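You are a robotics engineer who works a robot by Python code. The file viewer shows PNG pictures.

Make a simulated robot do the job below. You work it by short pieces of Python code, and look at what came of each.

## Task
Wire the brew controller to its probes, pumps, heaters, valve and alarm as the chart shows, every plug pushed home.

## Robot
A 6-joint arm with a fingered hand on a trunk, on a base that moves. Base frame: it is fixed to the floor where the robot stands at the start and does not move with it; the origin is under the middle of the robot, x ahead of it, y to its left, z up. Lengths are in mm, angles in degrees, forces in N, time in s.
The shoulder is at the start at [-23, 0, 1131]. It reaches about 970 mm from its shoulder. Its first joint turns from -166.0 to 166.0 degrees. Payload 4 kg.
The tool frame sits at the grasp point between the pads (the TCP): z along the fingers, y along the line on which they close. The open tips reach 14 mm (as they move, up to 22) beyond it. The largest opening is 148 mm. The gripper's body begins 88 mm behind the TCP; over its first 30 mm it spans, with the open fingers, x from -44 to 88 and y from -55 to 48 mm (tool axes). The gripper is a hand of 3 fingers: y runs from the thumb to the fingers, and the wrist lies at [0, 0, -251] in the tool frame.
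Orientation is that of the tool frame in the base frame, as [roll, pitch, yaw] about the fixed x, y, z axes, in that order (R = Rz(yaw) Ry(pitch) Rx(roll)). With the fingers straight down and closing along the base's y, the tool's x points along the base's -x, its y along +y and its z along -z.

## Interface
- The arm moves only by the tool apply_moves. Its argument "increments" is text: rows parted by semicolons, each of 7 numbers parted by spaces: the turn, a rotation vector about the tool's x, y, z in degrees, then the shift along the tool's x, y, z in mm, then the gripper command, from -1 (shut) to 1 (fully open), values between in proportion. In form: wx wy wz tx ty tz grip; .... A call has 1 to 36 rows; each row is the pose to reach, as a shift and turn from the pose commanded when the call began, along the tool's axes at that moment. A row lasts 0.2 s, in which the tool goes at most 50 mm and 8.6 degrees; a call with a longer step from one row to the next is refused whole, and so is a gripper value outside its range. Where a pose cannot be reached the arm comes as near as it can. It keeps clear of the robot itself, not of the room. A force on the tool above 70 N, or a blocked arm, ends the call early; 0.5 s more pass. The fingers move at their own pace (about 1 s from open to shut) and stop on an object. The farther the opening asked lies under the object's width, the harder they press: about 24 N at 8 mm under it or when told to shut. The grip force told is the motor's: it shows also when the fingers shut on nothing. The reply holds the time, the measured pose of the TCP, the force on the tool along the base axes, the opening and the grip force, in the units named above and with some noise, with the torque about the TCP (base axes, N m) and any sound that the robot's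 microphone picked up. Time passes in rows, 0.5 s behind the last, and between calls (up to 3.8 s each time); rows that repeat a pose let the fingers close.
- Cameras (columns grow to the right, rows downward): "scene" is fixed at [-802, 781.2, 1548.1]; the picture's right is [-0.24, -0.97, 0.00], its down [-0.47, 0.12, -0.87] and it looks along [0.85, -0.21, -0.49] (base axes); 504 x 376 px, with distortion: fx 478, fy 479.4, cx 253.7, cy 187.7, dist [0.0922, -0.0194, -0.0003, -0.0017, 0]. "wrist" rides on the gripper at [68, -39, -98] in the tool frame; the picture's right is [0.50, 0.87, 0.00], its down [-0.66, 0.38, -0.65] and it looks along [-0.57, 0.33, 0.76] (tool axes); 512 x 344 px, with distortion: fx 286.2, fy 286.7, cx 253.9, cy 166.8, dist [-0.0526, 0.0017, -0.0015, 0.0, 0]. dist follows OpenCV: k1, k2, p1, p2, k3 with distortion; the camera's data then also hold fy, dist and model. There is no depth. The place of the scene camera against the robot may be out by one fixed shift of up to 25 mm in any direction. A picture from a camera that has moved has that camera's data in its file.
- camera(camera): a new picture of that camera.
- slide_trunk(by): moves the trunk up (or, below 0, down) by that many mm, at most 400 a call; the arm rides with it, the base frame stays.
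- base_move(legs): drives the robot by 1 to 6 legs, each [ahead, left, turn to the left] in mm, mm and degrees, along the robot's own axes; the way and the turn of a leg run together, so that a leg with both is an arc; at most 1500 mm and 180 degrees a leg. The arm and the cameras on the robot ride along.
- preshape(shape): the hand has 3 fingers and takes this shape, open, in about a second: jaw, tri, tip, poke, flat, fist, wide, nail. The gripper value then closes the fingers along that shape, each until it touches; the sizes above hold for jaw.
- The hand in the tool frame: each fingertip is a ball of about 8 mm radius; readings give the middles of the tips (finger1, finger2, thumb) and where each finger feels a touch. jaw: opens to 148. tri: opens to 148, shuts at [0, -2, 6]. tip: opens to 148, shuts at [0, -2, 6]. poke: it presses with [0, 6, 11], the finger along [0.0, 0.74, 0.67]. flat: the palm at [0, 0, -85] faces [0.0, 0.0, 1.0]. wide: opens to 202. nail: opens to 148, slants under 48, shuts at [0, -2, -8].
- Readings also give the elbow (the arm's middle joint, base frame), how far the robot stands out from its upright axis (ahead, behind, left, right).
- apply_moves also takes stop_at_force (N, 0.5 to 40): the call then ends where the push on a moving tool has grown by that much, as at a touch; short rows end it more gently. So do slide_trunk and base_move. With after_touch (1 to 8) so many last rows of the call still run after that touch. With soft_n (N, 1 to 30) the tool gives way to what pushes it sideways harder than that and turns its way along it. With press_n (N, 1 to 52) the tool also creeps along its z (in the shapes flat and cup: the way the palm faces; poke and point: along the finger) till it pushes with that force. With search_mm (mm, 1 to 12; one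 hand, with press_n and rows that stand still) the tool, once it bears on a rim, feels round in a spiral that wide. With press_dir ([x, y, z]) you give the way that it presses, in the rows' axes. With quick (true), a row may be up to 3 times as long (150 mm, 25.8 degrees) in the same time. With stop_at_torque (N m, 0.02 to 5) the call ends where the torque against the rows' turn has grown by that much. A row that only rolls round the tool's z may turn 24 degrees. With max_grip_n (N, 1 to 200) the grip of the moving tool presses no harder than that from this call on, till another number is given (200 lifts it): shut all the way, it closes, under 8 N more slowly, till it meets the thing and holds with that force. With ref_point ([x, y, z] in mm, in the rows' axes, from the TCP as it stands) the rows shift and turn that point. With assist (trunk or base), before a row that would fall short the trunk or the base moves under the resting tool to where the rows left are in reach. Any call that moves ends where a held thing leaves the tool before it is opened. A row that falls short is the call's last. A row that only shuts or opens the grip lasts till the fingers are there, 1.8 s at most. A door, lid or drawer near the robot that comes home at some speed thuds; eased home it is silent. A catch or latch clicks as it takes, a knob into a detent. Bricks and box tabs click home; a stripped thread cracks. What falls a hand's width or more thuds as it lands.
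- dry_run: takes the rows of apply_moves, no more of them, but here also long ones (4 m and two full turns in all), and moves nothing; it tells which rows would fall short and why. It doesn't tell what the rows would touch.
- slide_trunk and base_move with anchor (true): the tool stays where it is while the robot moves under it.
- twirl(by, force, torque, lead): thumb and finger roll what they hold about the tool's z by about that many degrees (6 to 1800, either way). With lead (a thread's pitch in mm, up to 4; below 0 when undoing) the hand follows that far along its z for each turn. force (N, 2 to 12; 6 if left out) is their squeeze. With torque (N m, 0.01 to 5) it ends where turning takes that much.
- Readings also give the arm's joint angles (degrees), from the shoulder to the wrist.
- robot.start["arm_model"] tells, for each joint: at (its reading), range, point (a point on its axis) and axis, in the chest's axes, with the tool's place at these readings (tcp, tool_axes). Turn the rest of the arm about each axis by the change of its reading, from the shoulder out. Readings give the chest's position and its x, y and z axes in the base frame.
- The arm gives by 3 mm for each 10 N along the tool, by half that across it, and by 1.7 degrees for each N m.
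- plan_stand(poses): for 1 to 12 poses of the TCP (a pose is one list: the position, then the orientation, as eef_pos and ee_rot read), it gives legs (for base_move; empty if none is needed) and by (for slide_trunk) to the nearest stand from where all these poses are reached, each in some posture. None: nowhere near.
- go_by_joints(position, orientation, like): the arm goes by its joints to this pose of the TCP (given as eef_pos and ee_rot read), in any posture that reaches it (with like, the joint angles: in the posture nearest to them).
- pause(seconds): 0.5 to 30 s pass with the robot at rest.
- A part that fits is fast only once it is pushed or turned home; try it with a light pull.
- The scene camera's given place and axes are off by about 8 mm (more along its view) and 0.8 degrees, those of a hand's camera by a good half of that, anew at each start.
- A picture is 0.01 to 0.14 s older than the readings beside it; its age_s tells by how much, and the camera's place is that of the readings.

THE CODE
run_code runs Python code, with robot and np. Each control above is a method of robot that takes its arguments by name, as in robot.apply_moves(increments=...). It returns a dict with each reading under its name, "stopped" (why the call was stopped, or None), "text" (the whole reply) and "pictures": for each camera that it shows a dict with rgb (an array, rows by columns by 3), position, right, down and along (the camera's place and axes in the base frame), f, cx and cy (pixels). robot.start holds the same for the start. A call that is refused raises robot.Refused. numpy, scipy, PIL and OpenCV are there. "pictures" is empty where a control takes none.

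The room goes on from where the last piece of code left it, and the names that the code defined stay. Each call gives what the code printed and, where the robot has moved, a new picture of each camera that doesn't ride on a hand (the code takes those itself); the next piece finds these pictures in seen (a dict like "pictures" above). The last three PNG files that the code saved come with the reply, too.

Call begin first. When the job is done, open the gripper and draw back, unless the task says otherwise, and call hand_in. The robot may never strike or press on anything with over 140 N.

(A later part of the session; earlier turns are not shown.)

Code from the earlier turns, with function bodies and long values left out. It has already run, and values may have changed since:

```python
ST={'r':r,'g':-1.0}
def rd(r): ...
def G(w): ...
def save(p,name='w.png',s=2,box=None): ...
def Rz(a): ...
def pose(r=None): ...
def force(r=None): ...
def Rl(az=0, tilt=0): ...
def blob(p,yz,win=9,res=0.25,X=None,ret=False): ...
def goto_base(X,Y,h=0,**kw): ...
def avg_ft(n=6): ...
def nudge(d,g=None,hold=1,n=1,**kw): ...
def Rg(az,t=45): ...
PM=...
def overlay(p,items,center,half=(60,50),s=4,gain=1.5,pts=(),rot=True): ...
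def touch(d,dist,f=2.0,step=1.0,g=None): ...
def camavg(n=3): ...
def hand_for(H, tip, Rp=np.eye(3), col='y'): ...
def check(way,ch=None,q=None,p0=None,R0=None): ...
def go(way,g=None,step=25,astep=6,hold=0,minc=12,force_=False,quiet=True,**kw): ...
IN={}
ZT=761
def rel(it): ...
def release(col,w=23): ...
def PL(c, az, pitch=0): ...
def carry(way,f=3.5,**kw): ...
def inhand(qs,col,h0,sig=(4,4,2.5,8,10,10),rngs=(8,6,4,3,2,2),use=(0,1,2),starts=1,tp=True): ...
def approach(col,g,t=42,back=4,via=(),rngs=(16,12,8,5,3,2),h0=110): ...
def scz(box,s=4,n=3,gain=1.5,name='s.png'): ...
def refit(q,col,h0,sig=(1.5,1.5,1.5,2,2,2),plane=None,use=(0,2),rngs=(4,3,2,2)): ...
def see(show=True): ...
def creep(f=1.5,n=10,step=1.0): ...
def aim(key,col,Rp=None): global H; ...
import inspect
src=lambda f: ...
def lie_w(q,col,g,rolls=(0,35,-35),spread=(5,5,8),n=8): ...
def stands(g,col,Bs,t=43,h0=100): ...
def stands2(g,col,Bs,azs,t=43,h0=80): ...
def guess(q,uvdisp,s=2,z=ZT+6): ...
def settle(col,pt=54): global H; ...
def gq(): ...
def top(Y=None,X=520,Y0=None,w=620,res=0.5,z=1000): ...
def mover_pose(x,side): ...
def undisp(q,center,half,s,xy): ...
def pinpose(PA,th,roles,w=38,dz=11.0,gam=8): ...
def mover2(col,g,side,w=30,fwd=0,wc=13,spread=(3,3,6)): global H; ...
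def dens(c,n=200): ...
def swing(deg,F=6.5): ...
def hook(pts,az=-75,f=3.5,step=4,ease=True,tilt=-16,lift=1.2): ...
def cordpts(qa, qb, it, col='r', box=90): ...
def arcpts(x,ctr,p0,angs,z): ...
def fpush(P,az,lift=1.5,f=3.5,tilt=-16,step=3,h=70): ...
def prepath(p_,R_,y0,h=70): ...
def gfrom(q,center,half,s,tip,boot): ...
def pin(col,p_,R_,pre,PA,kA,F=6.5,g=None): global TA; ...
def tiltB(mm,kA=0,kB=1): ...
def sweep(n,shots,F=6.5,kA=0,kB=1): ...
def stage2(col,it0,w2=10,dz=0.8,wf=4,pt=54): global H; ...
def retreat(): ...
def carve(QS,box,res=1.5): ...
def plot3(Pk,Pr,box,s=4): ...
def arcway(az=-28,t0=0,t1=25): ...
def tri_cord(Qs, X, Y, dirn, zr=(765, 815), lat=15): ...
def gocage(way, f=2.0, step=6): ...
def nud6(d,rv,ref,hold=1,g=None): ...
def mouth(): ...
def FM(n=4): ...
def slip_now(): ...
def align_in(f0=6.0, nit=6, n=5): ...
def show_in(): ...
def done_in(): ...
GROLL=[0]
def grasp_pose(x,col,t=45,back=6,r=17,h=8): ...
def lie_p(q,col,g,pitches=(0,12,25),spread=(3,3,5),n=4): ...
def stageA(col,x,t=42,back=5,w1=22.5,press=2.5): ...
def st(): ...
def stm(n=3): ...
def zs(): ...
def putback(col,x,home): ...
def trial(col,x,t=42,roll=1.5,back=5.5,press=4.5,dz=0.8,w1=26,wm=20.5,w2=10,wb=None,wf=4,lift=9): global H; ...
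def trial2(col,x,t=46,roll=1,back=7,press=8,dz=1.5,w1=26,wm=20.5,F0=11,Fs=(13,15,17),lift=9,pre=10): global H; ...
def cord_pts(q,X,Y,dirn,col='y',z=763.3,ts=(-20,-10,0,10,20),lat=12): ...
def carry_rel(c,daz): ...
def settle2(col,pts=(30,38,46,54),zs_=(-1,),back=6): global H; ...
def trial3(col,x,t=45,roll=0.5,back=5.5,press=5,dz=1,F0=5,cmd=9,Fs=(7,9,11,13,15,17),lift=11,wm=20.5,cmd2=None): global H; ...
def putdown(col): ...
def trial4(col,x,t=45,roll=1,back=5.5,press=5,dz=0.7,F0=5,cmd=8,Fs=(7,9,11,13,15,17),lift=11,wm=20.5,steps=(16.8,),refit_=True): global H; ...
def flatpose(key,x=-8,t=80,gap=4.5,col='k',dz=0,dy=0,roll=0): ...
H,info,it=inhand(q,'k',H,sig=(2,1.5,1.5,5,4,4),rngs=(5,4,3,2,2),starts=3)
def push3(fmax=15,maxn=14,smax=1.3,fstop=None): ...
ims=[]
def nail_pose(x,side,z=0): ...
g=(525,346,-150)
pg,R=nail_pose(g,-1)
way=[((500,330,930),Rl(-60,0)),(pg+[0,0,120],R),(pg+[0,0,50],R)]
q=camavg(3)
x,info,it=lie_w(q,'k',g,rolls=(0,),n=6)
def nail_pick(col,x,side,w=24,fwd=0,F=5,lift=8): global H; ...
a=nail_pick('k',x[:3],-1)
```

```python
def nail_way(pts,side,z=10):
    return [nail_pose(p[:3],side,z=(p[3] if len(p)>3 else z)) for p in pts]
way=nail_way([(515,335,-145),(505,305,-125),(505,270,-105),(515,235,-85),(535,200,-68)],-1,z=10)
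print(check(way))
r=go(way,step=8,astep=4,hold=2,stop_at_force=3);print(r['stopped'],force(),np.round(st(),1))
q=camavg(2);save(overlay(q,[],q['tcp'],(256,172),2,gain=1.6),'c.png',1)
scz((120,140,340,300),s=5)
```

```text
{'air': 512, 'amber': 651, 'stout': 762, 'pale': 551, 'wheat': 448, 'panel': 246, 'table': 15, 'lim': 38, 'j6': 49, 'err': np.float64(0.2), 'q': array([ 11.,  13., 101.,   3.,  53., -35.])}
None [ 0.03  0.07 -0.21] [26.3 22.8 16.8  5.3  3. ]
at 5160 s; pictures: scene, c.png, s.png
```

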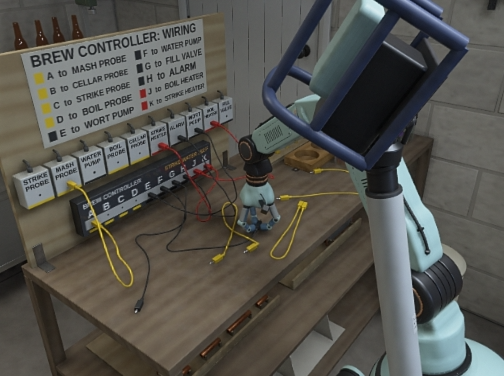

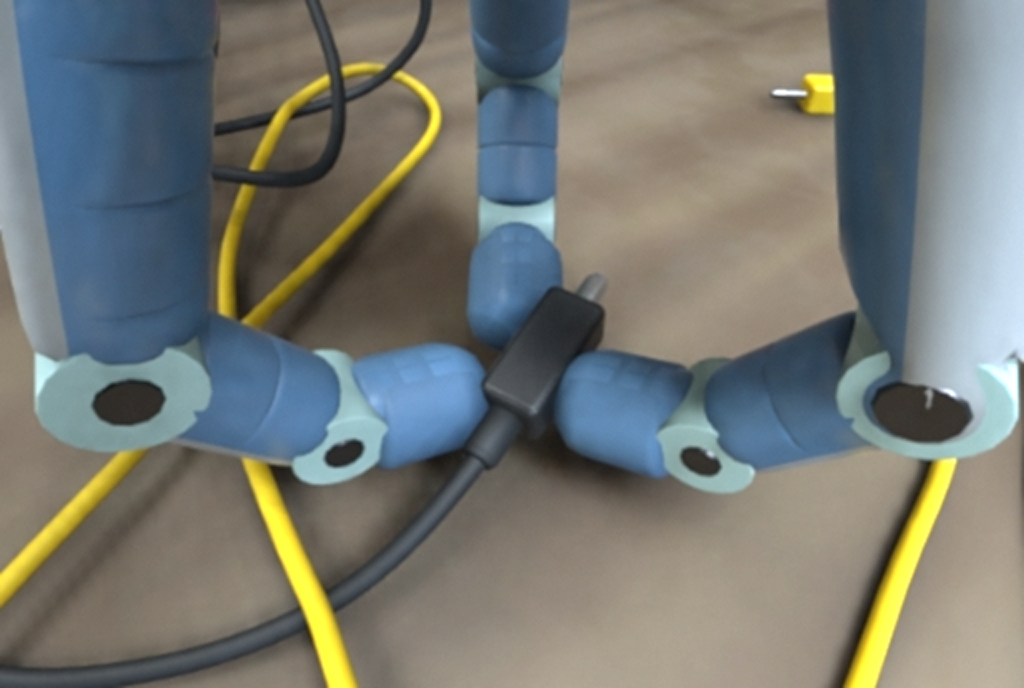

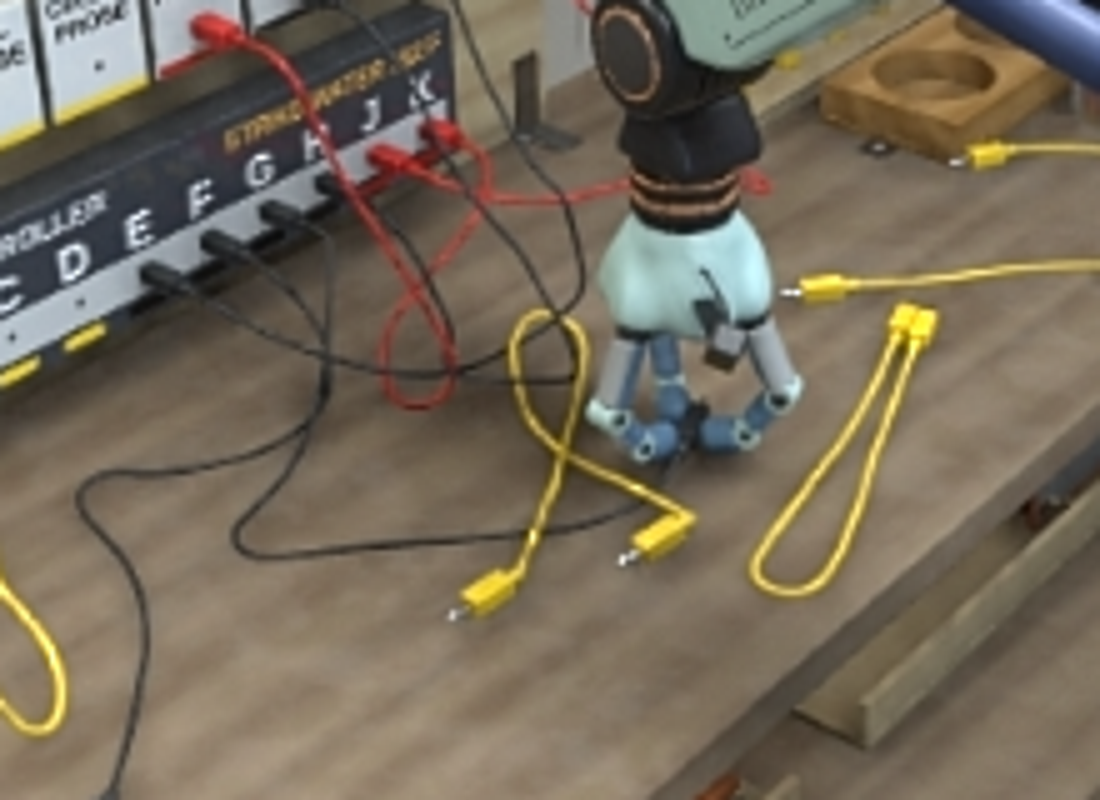

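```python
def nail_put(col,x,side):
    touch([0,0,-1],16,1.5)
    nudge([0,0,0.5],g=G(28),hold=4,max_grip_n=200);nudge([0,0,20],n=3,g=G(34),hold=1);nudge([0,0,30],n=3,g=G(62),hold=3)
    q=camavg(3);x,info,it=lie_w(q,col,x[:3],rolls=(0,),n=8,spread=(3,3,10))
    return x,overlay(q,[it],it[1],(256,172),2,gain=1.5)
way=nail_way([(545,165,-62),(556,135,-55)],-1,z=8)
r=go(way,step=8,astep=4,hold=2,stop_at_force=3);print(r['stopped'],force(),np.round(st(),1))
x,a=nail_put('k',(556,135,-55),-1);save(a,'c.png',1)
q=top(Y=230,X=490,w=560,res=0.5,z=1000)
```

```text
None [-0.2   0.09 -0.02] [26.3 22.8 16.8  5.1  3. ]
lie [557.  131.8 -71.6   1.6] 1.0 0.09 69
at 5173 s; pictures: scene, c.png, o.png
```

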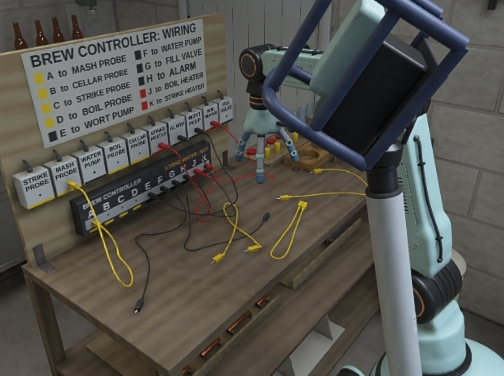

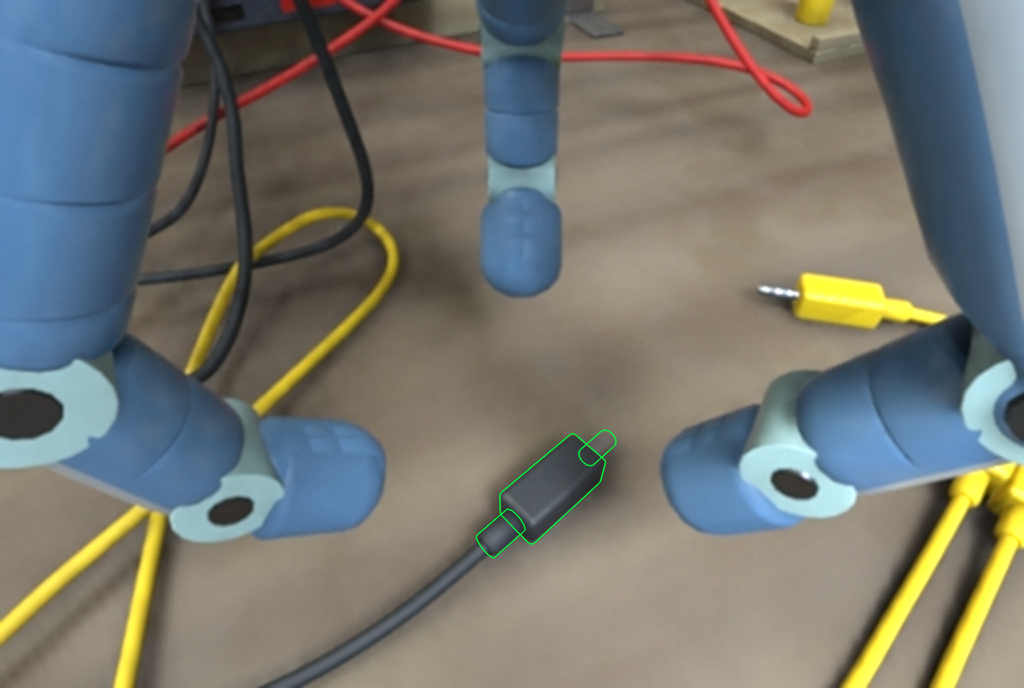

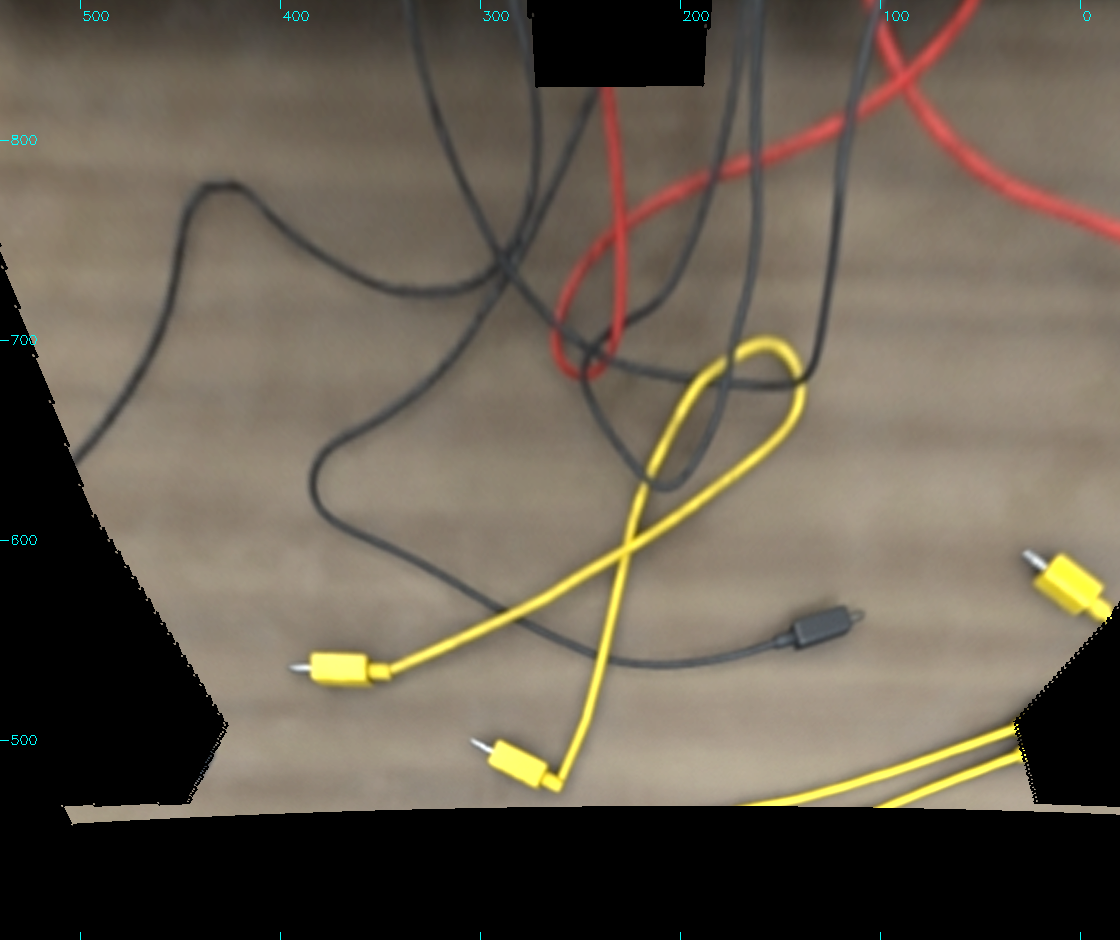

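```python
nudge([0,0,0],g=1,hold=1);r=rd(robot.preshape(shape='tip'));ST['g']=1
x1,info,it=lie_w(q,'y',(535,370,89),rolls=(0,),n=6)
stands(x1[:3],'y',[(60,100),(60,30),(60,-30),(100,30),(100,-30),(20,30)],t=45,h0=80)
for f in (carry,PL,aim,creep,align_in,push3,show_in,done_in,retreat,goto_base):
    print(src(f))
```

```text
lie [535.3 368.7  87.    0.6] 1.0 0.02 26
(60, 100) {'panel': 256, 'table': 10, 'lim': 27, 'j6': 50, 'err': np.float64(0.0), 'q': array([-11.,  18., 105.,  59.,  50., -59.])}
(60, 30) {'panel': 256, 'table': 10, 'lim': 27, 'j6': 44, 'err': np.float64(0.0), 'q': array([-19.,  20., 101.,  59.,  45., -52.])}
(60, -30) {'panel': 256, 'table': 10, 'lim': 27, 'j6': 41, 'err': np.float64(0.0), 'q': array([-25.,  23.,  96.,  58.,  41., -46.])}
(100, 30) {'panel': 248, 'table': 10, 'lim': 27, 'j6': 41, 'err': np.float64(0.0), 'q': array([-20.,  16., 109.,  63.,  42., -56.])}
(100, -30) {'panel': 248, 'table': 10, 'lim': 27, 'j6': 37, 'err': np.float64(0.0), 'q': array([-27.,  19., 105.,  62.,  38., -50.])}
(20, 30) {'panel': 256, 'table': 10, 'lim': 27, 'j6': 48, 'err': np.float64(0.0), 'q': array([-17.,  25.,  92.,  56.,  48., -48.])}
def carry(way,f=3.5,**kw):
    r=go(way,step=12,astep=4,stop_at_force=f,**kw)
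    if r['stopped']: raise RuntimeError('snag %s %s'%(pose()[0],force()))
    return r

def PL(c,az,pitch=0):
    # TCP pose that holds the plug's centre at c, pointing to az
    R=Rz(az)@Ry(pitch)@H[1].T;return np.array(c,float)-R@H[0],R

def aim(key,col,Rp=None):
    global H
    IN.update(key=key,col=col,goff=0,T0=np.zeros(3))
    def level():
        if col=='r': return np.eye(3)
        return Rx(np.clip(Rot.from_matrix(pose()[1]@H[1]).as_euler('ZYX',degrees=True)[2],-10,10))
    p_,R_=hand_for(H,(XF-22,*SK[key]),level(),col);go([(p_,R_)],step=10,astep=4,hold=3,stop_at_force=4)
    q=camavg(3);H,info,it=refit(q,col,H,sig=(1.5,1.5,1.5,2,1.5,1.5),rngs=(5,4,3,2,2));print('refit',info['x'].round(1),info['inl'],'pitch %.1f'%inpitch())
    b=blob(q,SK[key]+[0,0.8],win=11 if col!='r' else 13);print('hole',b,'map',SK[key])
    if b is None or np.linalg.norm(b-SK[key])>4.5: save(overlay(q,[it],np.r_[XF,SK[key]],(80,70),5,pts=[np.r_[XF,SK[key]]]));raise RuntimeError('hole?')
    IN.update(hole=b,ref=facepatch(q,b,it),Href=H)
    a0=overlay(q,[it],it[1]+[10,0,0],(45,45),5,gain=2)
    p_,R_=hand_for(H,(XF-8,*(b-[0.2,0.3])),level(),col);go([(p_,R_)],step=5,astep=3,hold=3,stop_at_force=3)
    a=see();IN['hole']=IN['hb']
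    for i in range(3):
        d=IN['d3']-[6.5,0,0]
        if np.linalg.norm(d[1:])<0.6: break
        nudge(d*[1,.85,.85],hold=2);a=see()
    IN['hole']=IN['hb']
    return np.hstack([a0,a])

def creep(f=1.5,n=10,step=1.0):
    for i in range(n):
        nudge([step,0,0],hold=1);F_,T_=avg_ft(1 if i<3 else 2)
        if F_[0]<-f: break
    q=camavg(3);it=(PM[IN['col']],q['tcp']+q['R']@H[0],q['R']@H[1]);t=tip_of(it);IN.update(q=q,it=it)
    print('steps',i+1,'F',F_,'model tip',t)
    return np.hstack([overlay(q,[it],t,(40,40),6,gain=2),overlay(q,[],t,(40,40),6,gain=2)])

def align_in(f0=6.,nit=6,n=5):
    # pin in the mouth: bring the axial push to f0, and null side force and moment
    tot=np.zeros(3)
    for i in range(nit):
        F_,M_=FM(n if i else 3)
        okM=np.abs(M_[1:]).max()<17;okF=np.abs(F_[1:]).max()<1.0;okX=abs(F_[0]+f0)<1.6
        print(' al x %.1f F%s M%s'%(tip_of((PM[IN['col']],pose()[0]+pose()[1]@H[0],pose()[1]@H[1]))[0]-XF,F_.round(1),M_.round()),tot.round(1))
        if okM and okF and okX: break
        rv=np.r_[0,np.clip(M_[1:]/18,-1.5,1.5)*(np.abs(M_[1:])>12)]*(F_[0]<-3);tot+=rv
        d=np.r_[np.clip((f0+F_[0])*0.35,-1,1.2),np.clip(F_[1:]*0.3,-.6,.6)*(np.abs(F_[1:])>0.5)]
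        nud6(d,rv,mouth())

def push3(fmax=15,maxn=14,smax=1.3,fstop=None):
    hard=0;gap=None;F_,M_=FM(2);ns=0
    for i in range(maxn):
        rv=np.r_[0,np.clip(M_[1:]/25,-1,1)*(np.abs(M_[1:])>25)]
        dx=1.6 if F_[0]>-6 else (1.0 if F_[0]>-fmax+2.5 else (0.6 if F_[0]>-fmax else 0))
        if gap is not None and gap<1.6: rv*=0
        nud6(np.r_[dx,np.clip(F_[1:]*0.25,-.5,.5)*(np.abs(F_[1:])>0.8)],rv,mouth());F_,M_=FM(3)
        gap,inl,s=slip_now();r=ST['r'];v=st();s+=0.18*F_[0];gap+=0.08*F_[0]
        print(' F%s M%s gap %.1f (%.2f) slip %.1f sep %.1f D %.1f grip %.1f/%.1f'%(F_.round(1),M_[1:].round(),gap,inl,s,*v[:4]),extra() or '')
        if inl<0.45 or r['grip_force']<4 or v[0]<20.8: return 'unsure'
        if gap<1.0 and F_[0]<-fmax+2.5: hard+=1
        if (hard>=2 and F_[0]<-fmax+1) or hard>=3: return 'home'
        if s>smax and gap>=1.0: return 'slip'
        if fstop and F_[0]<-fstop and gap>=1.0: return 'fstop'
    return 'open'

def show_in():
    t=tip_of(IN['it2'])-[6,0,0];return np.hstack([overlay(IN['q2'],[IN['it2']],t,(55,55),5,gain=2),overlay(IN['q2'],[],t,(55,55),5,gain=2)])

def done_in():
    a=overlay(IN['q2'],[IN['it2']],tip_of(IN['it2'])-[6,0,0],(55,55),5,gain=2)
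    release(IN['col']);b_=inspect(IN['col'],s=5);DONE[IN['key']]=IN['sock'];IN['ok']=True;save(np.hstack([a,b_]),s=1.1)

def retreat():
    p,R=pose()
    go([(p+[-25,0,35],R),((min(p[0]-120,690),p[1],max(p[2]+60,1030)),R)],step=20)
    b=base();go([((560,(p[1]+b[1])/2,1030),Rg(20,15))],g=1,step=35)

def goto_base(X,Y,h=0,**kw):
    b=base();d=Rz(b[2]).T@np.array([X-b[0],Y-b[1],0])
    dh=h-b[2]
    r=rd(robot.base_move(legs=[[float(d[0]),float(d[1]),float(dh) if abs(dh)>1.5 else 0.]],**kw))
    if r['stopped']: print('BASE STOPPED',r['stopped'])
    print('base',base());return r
at 5174 s; pictures: scene
```

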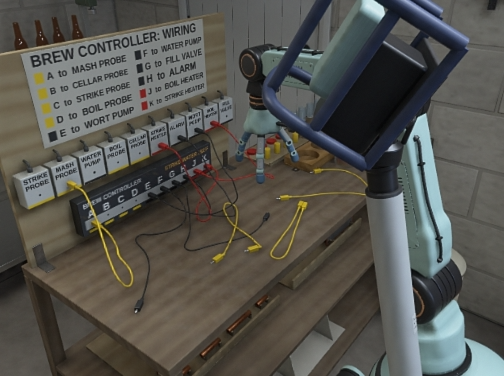

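```python
stands(x1[:3],'y',[(30,180),(30,150)],t=45,h0=80)
go([((470,250,1000),Rg(0,15))],g=1,step=35,astep=8)
goto_base(30,160)
GROLL[0]=1
x,a=approach('y',x1[:3],t=45,back=5.5,h0=80,via=[((470,230,960),Rg(45,30))])
save(a,'c.png',1)
```

```text
(30, 180) {'panel': 256, 'table': 10, 'lim': 27, 'j6': 56, 'err': np.float64(0.0), 'q': array([ -1.,  20., 100.,  55.,  59., -62.])}
(30, 150) {'panel': 256, 'table': 10, 'lim': 27, 'j6': 54, 'err': np.float64(0.0), 'q': array([ -4.,  20., 100.,  56.,  56., -60.])}
base [ 33.19 157.38  -0.05]
far [537.3  370.05  87.84] 1.0 0.05
near [537.13 370.52  88.  ] 1.0 0.17
at 5185 s; pictures: scene, c.png
```

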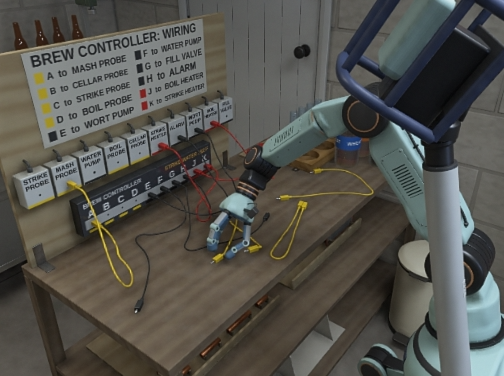

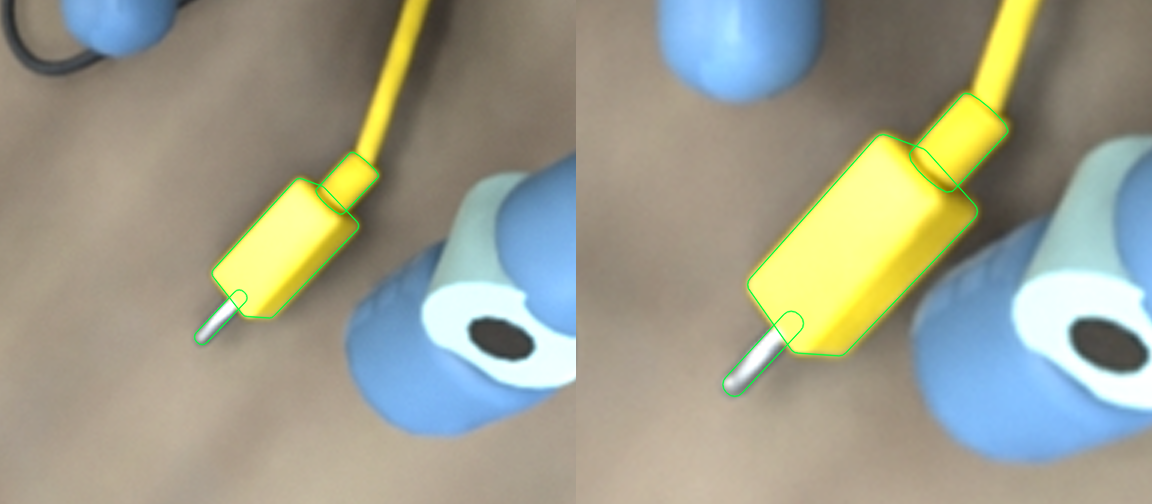

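```python
def firm(Fs=(6.5,8.5,10)):
    nudge([0,0,.3],g=G(3),hold=5,max_grip_n=9);print('  G3',np.round(stm(2),1))
    for F_ in Fs:
        v=st()
        if v[4]<1.5 or v[0]<20.8: print('lost?');break
        nudge([0,0,.3],g=-1,hold=4,max_grip_n=F_);print('  F',F_,np.round(stm(2),1))
trial4('y',x,Fs=())
v=st()
if v[4]>=2 and v[0]>21.3: firm()
a=settle2('y',pts=(50,56,62,68),zs_=(3,),back=6);save(a,'c.png',1.2)
```

```text
t45 roll1 back5.5 press5 F0 5 -> weak
     s1[z 0.2 2.5 sep 31.2 D 27.8 w 21.1 F 0.1 n1 Fz 5]
     w16.8[z 3.0 2.9 sep 24.9 D 16.6 w 16.3 F 2.0 n2 Fz 3]
     c1[z 2.9 2.8 sep 24.9 D 14.2 w 16.7 F 5.0 n2 Fz 3]
     up[z 11.9 10.4 sep 27.1 D 18.9 w 15.6 F 2.9 n2 Fz 0]
  G3 [24.6 15.7 15.   4.1  2. ]
  F 6.5 [25.1 16.7 15.3  2.6  2. ]
  F 8.5 [26.4 15.6 12.8  3.8  2. ]
  F 10 [25.1 14.9 13.9  4.7  2. ]
  try 50 3 pitch 46.5 [-0.1  1.3  1.2 -1.9 -3.5  0.5] 0.93 0.25 46
  try 56 3 pitch 47.2 [-0.   1.4  2.  -1.6 -8.8  0.1] 0.93 0.23 46
  try 62 3 pitch 49.7 [  0.1   1.4   2.6  -2.3 -12.3  -1.2] 0.95 0.17 43
  try 68 3 pitch 51.8 [ -0.1   1.5   3.3  -3.1 -16.1  -2.3] 0.93 0.21 41
pitch 49.7
  tips [array([-0.6, -1.7, 15.3]), array([ -7.6, -14.5,   2. ]), array([-7.9, 10.6,  2.4])] touch [None, array([-7.7, -7.9,  2.5]), array([-8.5,  4.3,  3. ])] F [-0.21 -0.19 -0.09] w 13.9 4.8
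at 5209 s; pictures: scene, c.png
```

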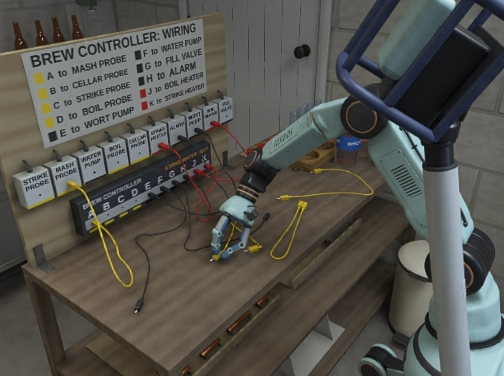

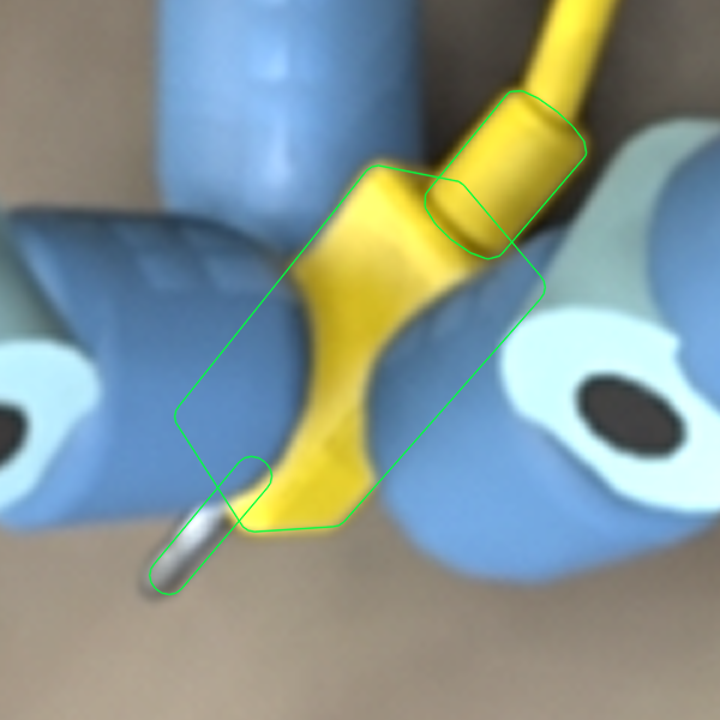

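```python
for i in range(5):
    nudge([0,0,.2],g=-1,hold=6,max_grip_n=10);v=stm(2);print(np.round(v,1))
    if v[3]>8.5 or v[0]<21: break
a=settle2('y',pts=(50,56,62),zs_=(3,),back=6);save(a,'c.png',1.2)
```

```text
[25.1 14.9 13.8  4.5  2. ]
[25.1 14.9 13.8  4.6  2. ]
[25.1 14.9 13.8  4.6  2. ]
[25.3 14.7 14.8  4.4  2. ]
[24.7 14.3 13.5  4.4  2. ]
  try 50 3 pitch 46.9 [-0.5  0.3  0.2 -2.4 -3.   2.2] 0.9 0.2 47
  try 56 3 pitch 48.3 [-0.3  0.5  1.1 -2.3 -7.7  1.4] 0.9 0.21 49
  try 62 3 pitch 50.1 [ -0.3   0.6   1.9  -3.6 -11.9   0.2] 0.96 0.22 45
pitch 50.1
  tips [array([-0.9, -2.3, 15.1]), array([ -7.7, -13. ,   2.7]), array([-7. , 10.9,  2.8])] touch [None, array([-8.3, -7.6,  1.8]), array([-8.3,  4.9,  2.5])] F [0.47 0.45 0.15] w 13.9 4.4
at 5222 s; pictures: scene, c.png
```

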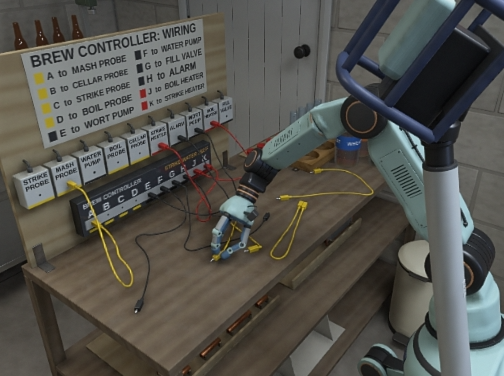

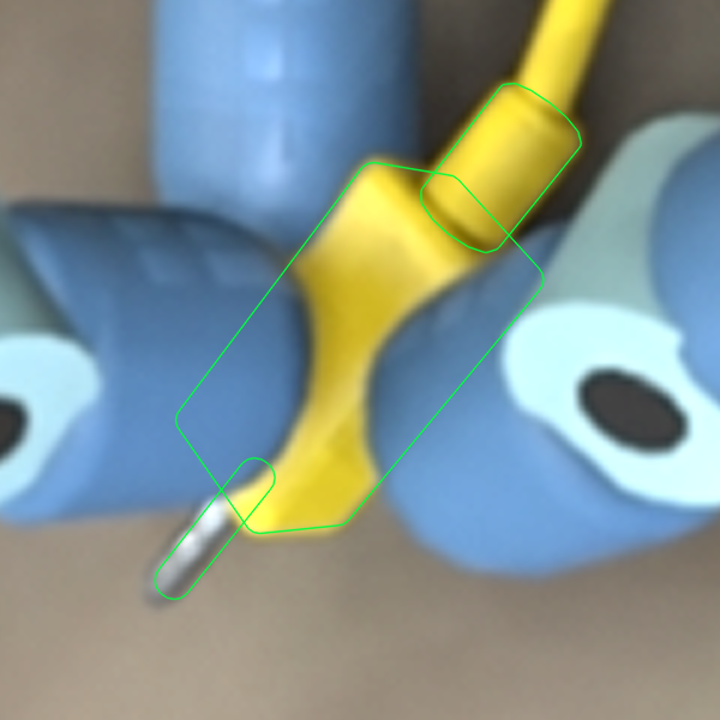

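```python
for F_ in (11.5,13,14.5,16,18):
    nudge([0,0,.2],g=-1,hold=6,max_grip_n=F_);v=stm(2);print(F_,np.round(v,1))
    if v[3]>9 or v[0]<22 or v[1]<9.5: break
a=settle2('y',pts=(50,56,62),zs_=(3,),back=6);save(a,'c.png',1.2)
```

```text
11.5 [24.3 13.2 13.3  5.   2. ]
13 [25.2 12.6 13.9  5.8  2. ]
14.5 [25.2 11.5 13.4  6.2  2. ]
16 [25.2 11.4 13.5  6.8  2. ]
18 [23.8  8.7 13.4 12.7  3. ]
  try 50 3 pitch 52.6 [-0.5  1.6 -0.6  0.2  2.6  1. ] 0.89 0.25 44
  try 56 3 pitch 53.4 [-0.2  1.7  0.3  0.7 -2.6  0.5] 0.86 0.26 42
  try 62 3 pitch 54.2 [ 0.   1.7  1.1  1.4 -7.8  0.2] 0.84 0.24 43
pitch 52.6
  tips [array([-6.9,  0. , 12. ]), array([ -8.5, -12.9,   3.5]), array([-7.3, 10.9,  3.4])] touch [array([-3.4, -2.1,  4.9]), array([-7.7, -6.5,  3. ]), array([-8.1,  6.4,  2.8])] F [0.05 0.11 0.16] w 13.4 12.4
at 5235 s; pictures: scene, c.png
```

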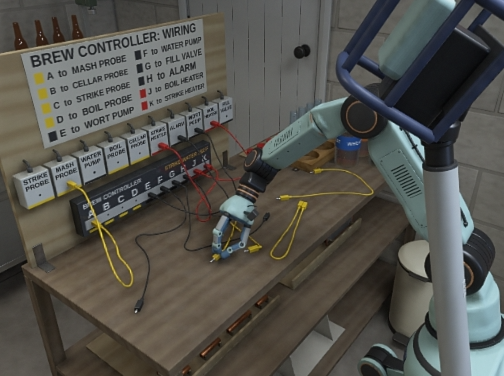

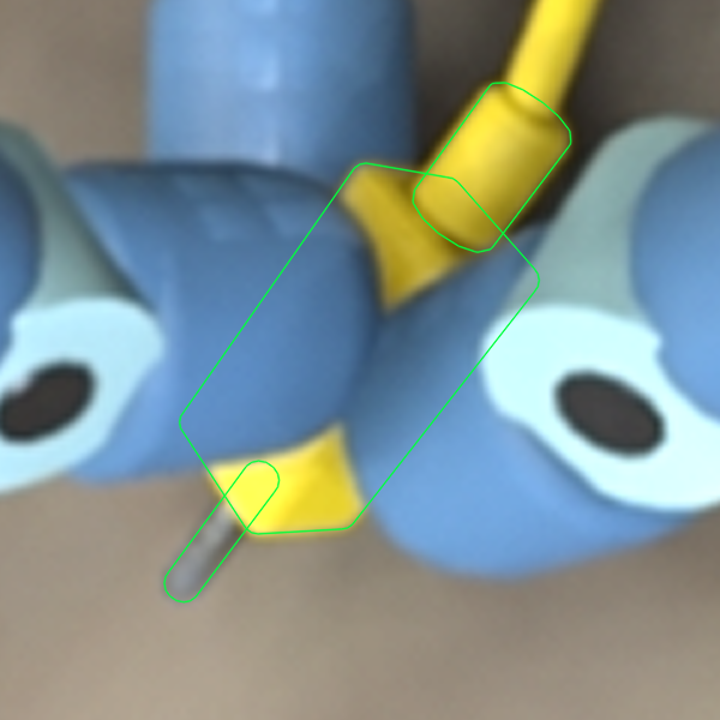

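```python
nudge([0,0,1],g=-1,hold=5,max_grip_n=14);print(np.round(stm(3),1))
way=[PL((545,385,800),80,8),PL((570,410,825),55,15),PL((630,410,845),25,18),PL((710,385,845),5,12),PL((780,369,838),0,0)]
print(check(way))
carry(way[:3],f=3);print(np.round(stm(2),1),force())
scz((60,120,300,320),s=4.5)
```

```text
[23.7 10.  13.3 10.   3. ]
{'air': 503, 'amber': 640, 'stout': 752, 'pale': 541, 'wheat': 438, 'panel': 73, 'table': 32, 'lim': 36, 'j6': 23, 'err': np.float64(0.1), 'q': array([-22.,  29.,  77., -67.,  23., 136.])}
[23.  11.1 13.   6.2  2. ] [ 0.21  0.33 -0.13]
at 5244 s; pictures: scene, s.png
```

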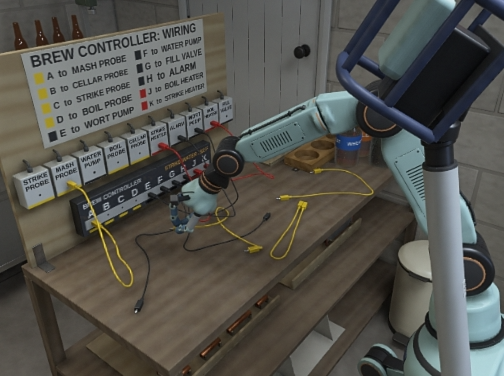

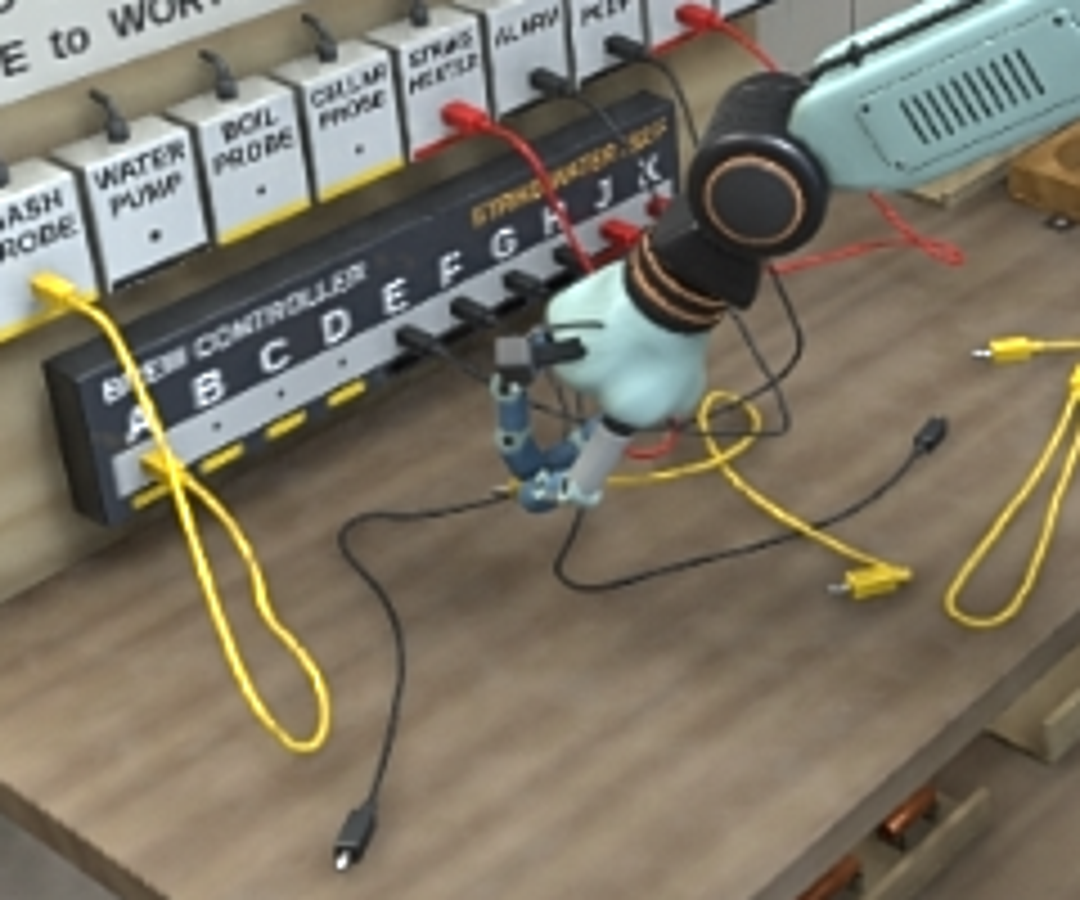

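```python
def regrip(Fs=(16,17,18,19),tgt=10.5):
    for F_ in Fs:
        nudge([0,0,.1],g=-1,hold=6,max_grip_n=F_);v=stm(2);print(' lim',F_,np.round(v,1))
        if v[3]>tgt or v[0]<22 or v[1]<8.6: break
regrip()
a=settle2('y',pts=(50,56,62),zs_=(3,),back=6)
carry([PL((710,385,845),5,12),PL((780,369,838),0,0)],f=3);print(np.round(stm(2),1),force())
b=aim('D','y');save(a,'c.png',1);save(b,'d.png',1.3)
```

```text
lim 16 [23.4 10.7 12.5  7.4  2. ]
 lim 17 [23.6 10.5 12.4  7.6  2. ]
 lim 18 [23.7  9.7 13.6  8.4  2. ]
 lim 19 [24.1  9.5 14.4 13.6  3. ]
  try 50 3 pitch 50.9 [-0.5  0.1 -1.3 -2.   1.   2.2] 0.65 0.04 34
  try 56 3 pitch 52.0 [-0.   0.1 -0.6 -1.3 -4.   1.6] 0.67 0.24 34
  try 62 3 pitch 53.4 [ 0.3  0.2  0.2  0.1 -8.6  1.2] 0.67 0.24 30
pitch 50.9
  tips [array([-6.7, -0.9, 14.1]), array([ -6.7, -12.4,   4.4]), array([-6.6, 11.6,  5. ])] touch [array([-2.5, -1.6,  5.9]), array([-7.1, -7.1,  4.2]), array([-6.8,  4.6,  5.4])] F [-0.02 -0.01 -0.17] w 14.4 13.1
[22.4 10.5 14.  13.3  3. ] [ 0.22 -0.14 -0.13]
refit [ 0.3 -0.4  0.5 -0.2  0.5  0.5] 0.93 pitch 51.5
hole [369.   829.43] map [368.65 826.93]
hole [368.14 828.95] tip->hole [ 9.15  0.41 -0.81]
hole [368.63 828.24] tip->hole [ 6.76 -0.75 -0.45]
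hole [368.21 828.67] tip->hole [ 5.81  0.26 -0.08]
at 5268 s; pictures: scene, c.png, d.png
```

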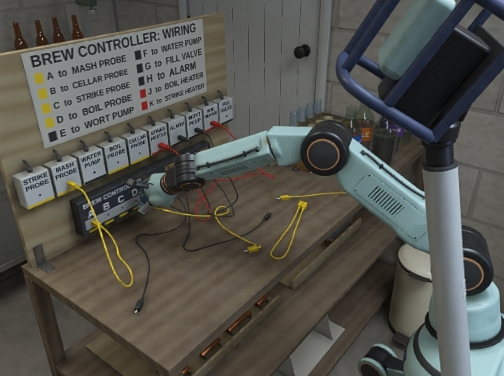

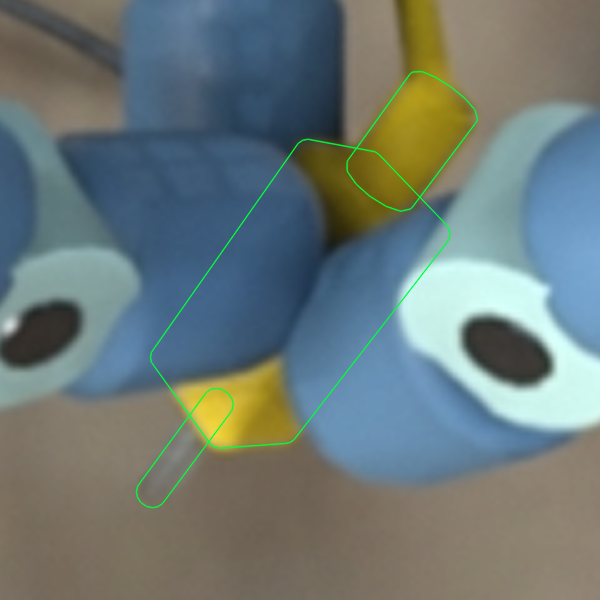

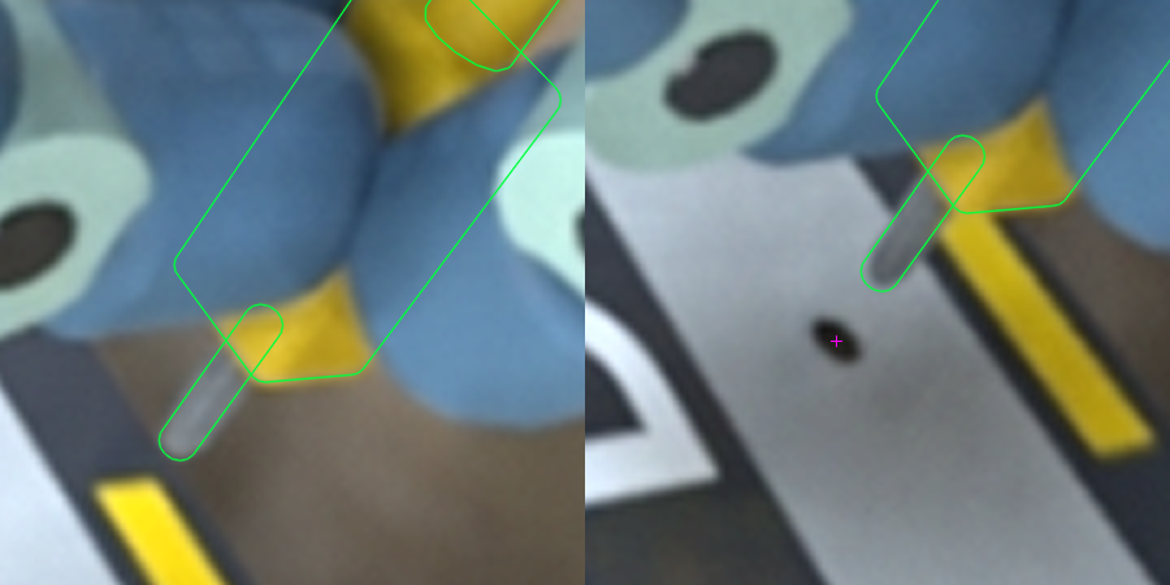

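```python
F0_,T0_=avg_ft(10);IN['T0']=T0_*0.8;IN['Hs']=H;print(F0_,T0_,np.round(stm(2),1))
a=creep(n=15);save(a,'c.png',1.2);print(np.round(stm(2),1))
```

```text
[-0.14 -0.02 -0.21] [ 0.   -0.01  0.01] [24.1 10.4 14.7  8.8  2. ]
steps 7 F [-1.98  0.12 -0.08] model tip [851.25 367.37 828.47]
[22.8  9.8 13.6 14.4  3. ]
at 5286 s; pictures: scene, c.png
```

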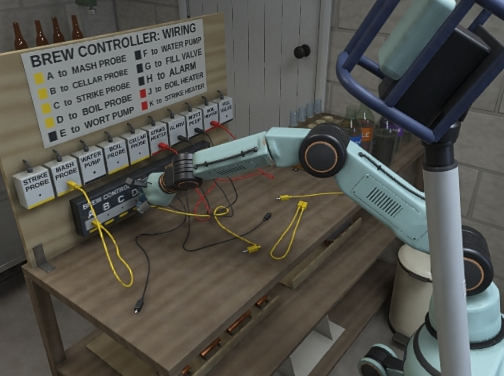

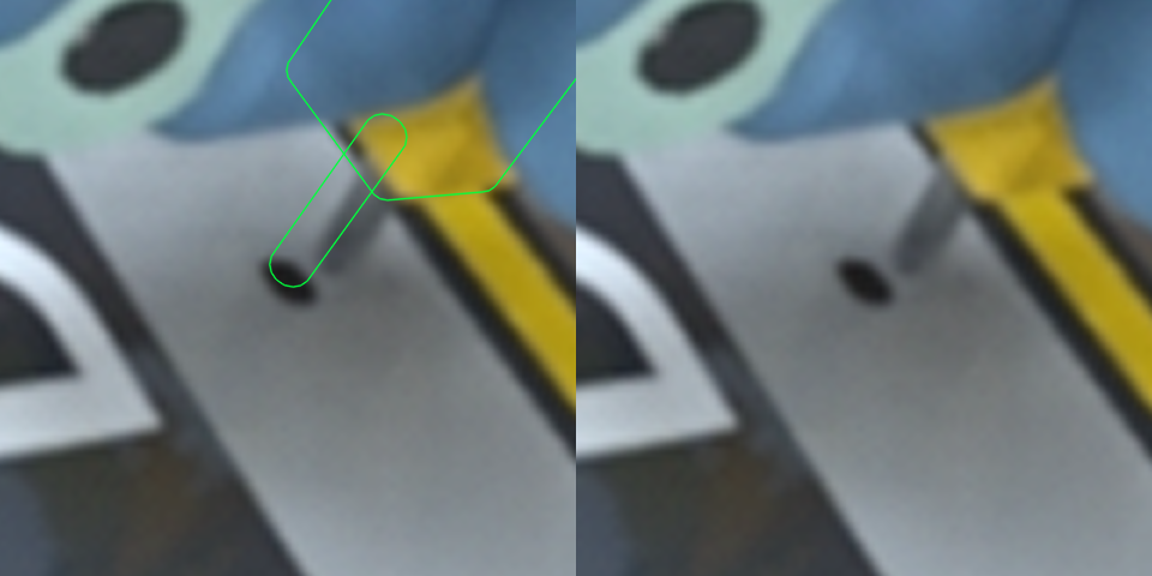

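```python
nudge([-9,0,0],n=3,hold=2);print(np.round(stm(3),1))
a=settle2('y',pts=(52,58,64,70),zs_=(4,),back=6);save(a,'c.png',1.3);print(np.round(stm(3),1))
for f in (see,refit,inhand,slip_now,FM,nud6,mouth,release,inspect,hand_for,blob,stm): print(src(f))
```

```text
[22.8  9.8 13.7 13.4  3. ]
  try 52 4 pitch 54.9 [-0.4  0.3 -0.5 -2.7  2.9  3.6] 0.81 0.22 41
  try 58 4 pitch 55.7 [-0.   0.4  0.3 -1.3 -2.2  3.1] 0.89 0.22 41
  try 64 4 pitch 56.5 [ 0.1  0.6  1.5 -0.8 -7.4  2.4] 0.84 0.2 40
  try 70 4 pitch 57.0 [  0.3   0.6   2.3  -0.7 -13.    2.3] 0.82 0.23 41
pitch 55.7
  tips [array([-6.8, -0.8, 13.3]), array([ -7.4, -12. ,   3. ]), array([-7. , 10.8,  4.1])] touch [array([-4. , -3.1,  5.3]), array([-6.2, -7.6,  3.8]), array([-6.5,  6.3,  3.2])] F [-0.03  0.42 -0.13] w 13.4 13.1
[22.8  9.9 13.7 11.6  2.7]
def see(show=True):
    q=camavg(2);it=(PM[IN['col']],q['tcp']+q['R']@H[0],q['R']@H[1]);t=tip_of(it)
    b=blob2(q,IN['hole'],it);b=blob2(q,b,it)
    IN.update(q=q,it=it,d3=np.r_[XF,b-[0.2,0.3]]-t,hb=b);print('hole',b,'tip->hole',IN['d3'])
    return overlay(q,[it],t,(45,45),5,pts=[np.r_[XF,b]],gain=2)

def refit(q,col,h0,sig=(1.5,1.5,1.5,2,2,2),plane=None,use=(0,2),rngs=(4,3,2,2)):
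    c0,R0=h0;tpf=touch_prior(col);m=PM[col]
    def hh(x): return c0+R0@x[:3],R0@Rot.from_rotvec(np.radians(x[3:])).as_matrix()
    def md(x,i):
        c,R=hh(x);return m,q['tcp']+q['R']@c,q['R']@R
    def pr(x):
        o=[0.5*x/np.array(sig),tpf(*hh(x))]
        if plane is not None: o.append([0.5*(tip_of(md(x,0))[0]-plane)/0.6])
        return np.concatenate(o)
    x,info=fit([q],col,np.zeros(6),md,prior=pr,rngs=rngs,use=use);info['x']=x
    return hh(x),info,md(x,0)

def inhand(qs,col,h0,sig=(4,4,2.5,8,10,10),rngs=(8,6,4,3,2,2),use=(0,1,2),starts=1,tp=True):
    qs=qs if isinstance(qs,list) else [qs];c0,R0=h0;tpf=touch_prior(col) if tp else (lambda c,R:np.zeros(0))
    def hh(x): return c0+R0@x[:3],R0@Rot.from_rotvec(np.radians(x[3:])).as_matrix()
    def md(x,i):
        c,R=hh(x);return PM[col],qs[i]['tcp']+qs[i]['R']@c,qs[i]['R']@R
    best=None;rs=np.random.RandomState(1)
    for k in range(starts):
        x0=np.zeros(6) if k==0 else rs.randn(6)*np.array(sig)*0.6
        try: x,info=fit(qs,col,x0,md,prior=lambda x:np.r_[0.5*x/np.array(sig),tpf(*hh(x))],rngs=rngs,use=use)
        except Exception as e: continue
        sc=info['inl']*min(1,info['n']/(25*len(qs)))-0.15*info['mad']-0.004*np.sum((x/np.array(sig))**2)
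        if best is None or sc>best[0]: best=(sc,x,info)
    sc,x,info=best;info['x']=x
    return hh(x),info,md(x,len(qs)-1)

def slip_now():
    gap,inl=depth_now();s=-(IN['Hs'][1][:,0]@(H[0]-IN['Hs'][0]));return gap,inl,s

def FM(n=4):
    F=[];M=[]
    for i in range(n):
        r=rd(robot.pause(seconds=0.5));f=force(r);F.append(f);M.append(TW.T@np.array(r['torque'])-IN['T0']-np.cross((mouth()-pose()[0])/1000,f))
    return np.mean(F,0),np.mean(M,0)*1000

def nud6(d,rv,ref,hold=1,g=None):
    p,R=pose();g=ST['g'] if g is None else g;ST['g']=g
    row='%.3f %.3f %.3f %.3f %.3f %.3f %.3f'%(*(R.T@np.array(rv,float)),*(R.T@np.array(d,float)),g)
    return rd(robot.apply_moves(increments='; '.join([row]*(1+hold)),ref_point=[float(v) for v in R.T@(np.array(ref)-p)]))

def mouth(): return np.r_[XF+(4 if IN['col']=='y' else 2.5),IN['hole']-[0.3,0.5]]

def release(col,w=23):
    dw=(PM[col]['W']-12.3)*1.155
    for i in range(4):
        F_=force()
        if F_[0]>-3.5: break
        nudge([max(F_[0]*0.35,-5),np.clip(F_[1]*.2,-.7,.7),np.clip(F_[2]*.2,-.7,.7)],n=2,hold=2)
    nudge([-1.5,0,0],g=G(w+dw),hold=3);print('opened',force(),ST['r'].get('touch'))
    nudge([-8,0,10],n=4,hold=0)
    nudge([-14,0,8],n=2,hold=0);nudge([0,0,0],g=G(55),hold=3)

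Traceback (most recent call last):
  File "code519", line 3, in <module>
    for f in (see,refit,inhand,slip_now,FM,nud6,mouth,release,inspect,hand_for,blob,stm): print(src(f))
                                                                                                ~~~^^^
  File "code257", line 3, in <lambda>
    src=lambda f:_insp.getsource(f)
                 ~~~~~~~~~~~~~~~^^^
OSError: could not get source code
at 5290 s; pictures: scene, c.png
```

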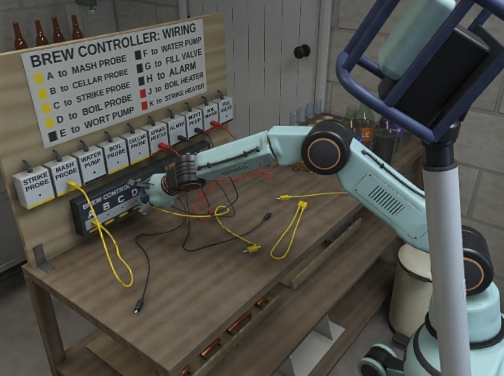

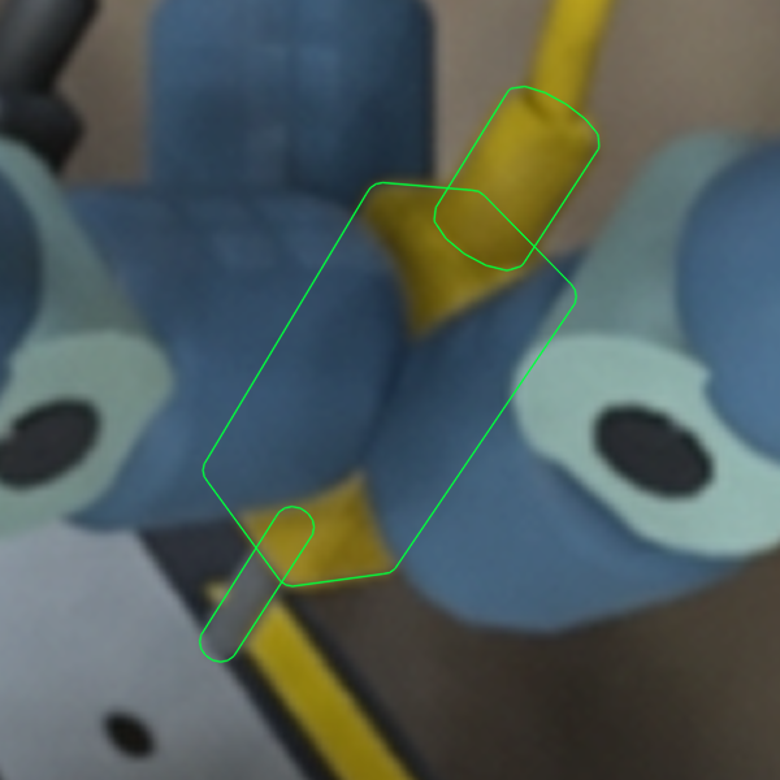

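```python
T0k=IN['T0'].copy()
b=aim('D','y');IN['T0']=T0k
def reaim_last(dist=3.0):
    global H
    q=camavg(2);H,info,it=refit(q,IN['col'],H,sig=(1,1,1,1.5,1.5,1.5),rngs=(5,4,3,2,2));print('refit',info['x'].round(1),info['inl'])
    a=see();d=IN['d3']-[dist,0,0];nudge(d*[1,.9,.9],hold=1);IN['hole']=IN['hb'];IN['Hs']=H;return a
c_=reaim_last()
a=creep(n=12);save(np.hstack([b,c_]),'d.png',1);save(a,'c.png',1.2);print(np.round(st(),1))
```

```text
refit [-0.   0.1  0.6 -0.5 -0.   0.4] 0.86 pitch 55.7
hole [368.73 829.16] map [368.65 826.93]
hole [367.74 828.18] tip->hole [ 9.06 -0.52  0.13]
refit [ 0.  -0.  -0.1  0.1 -0.4  0.1] 0.81
hole [367.73 828.17] tip->hole [ 9.05 -0.55  0.05]
steps 3 F [-1.98  0.13  0.23] model tip [851.83 368.65 827.91]
[23.7  9.  13.4  9.   2. ]
at 5297 s; pictures: scene, d.png, c.png
```

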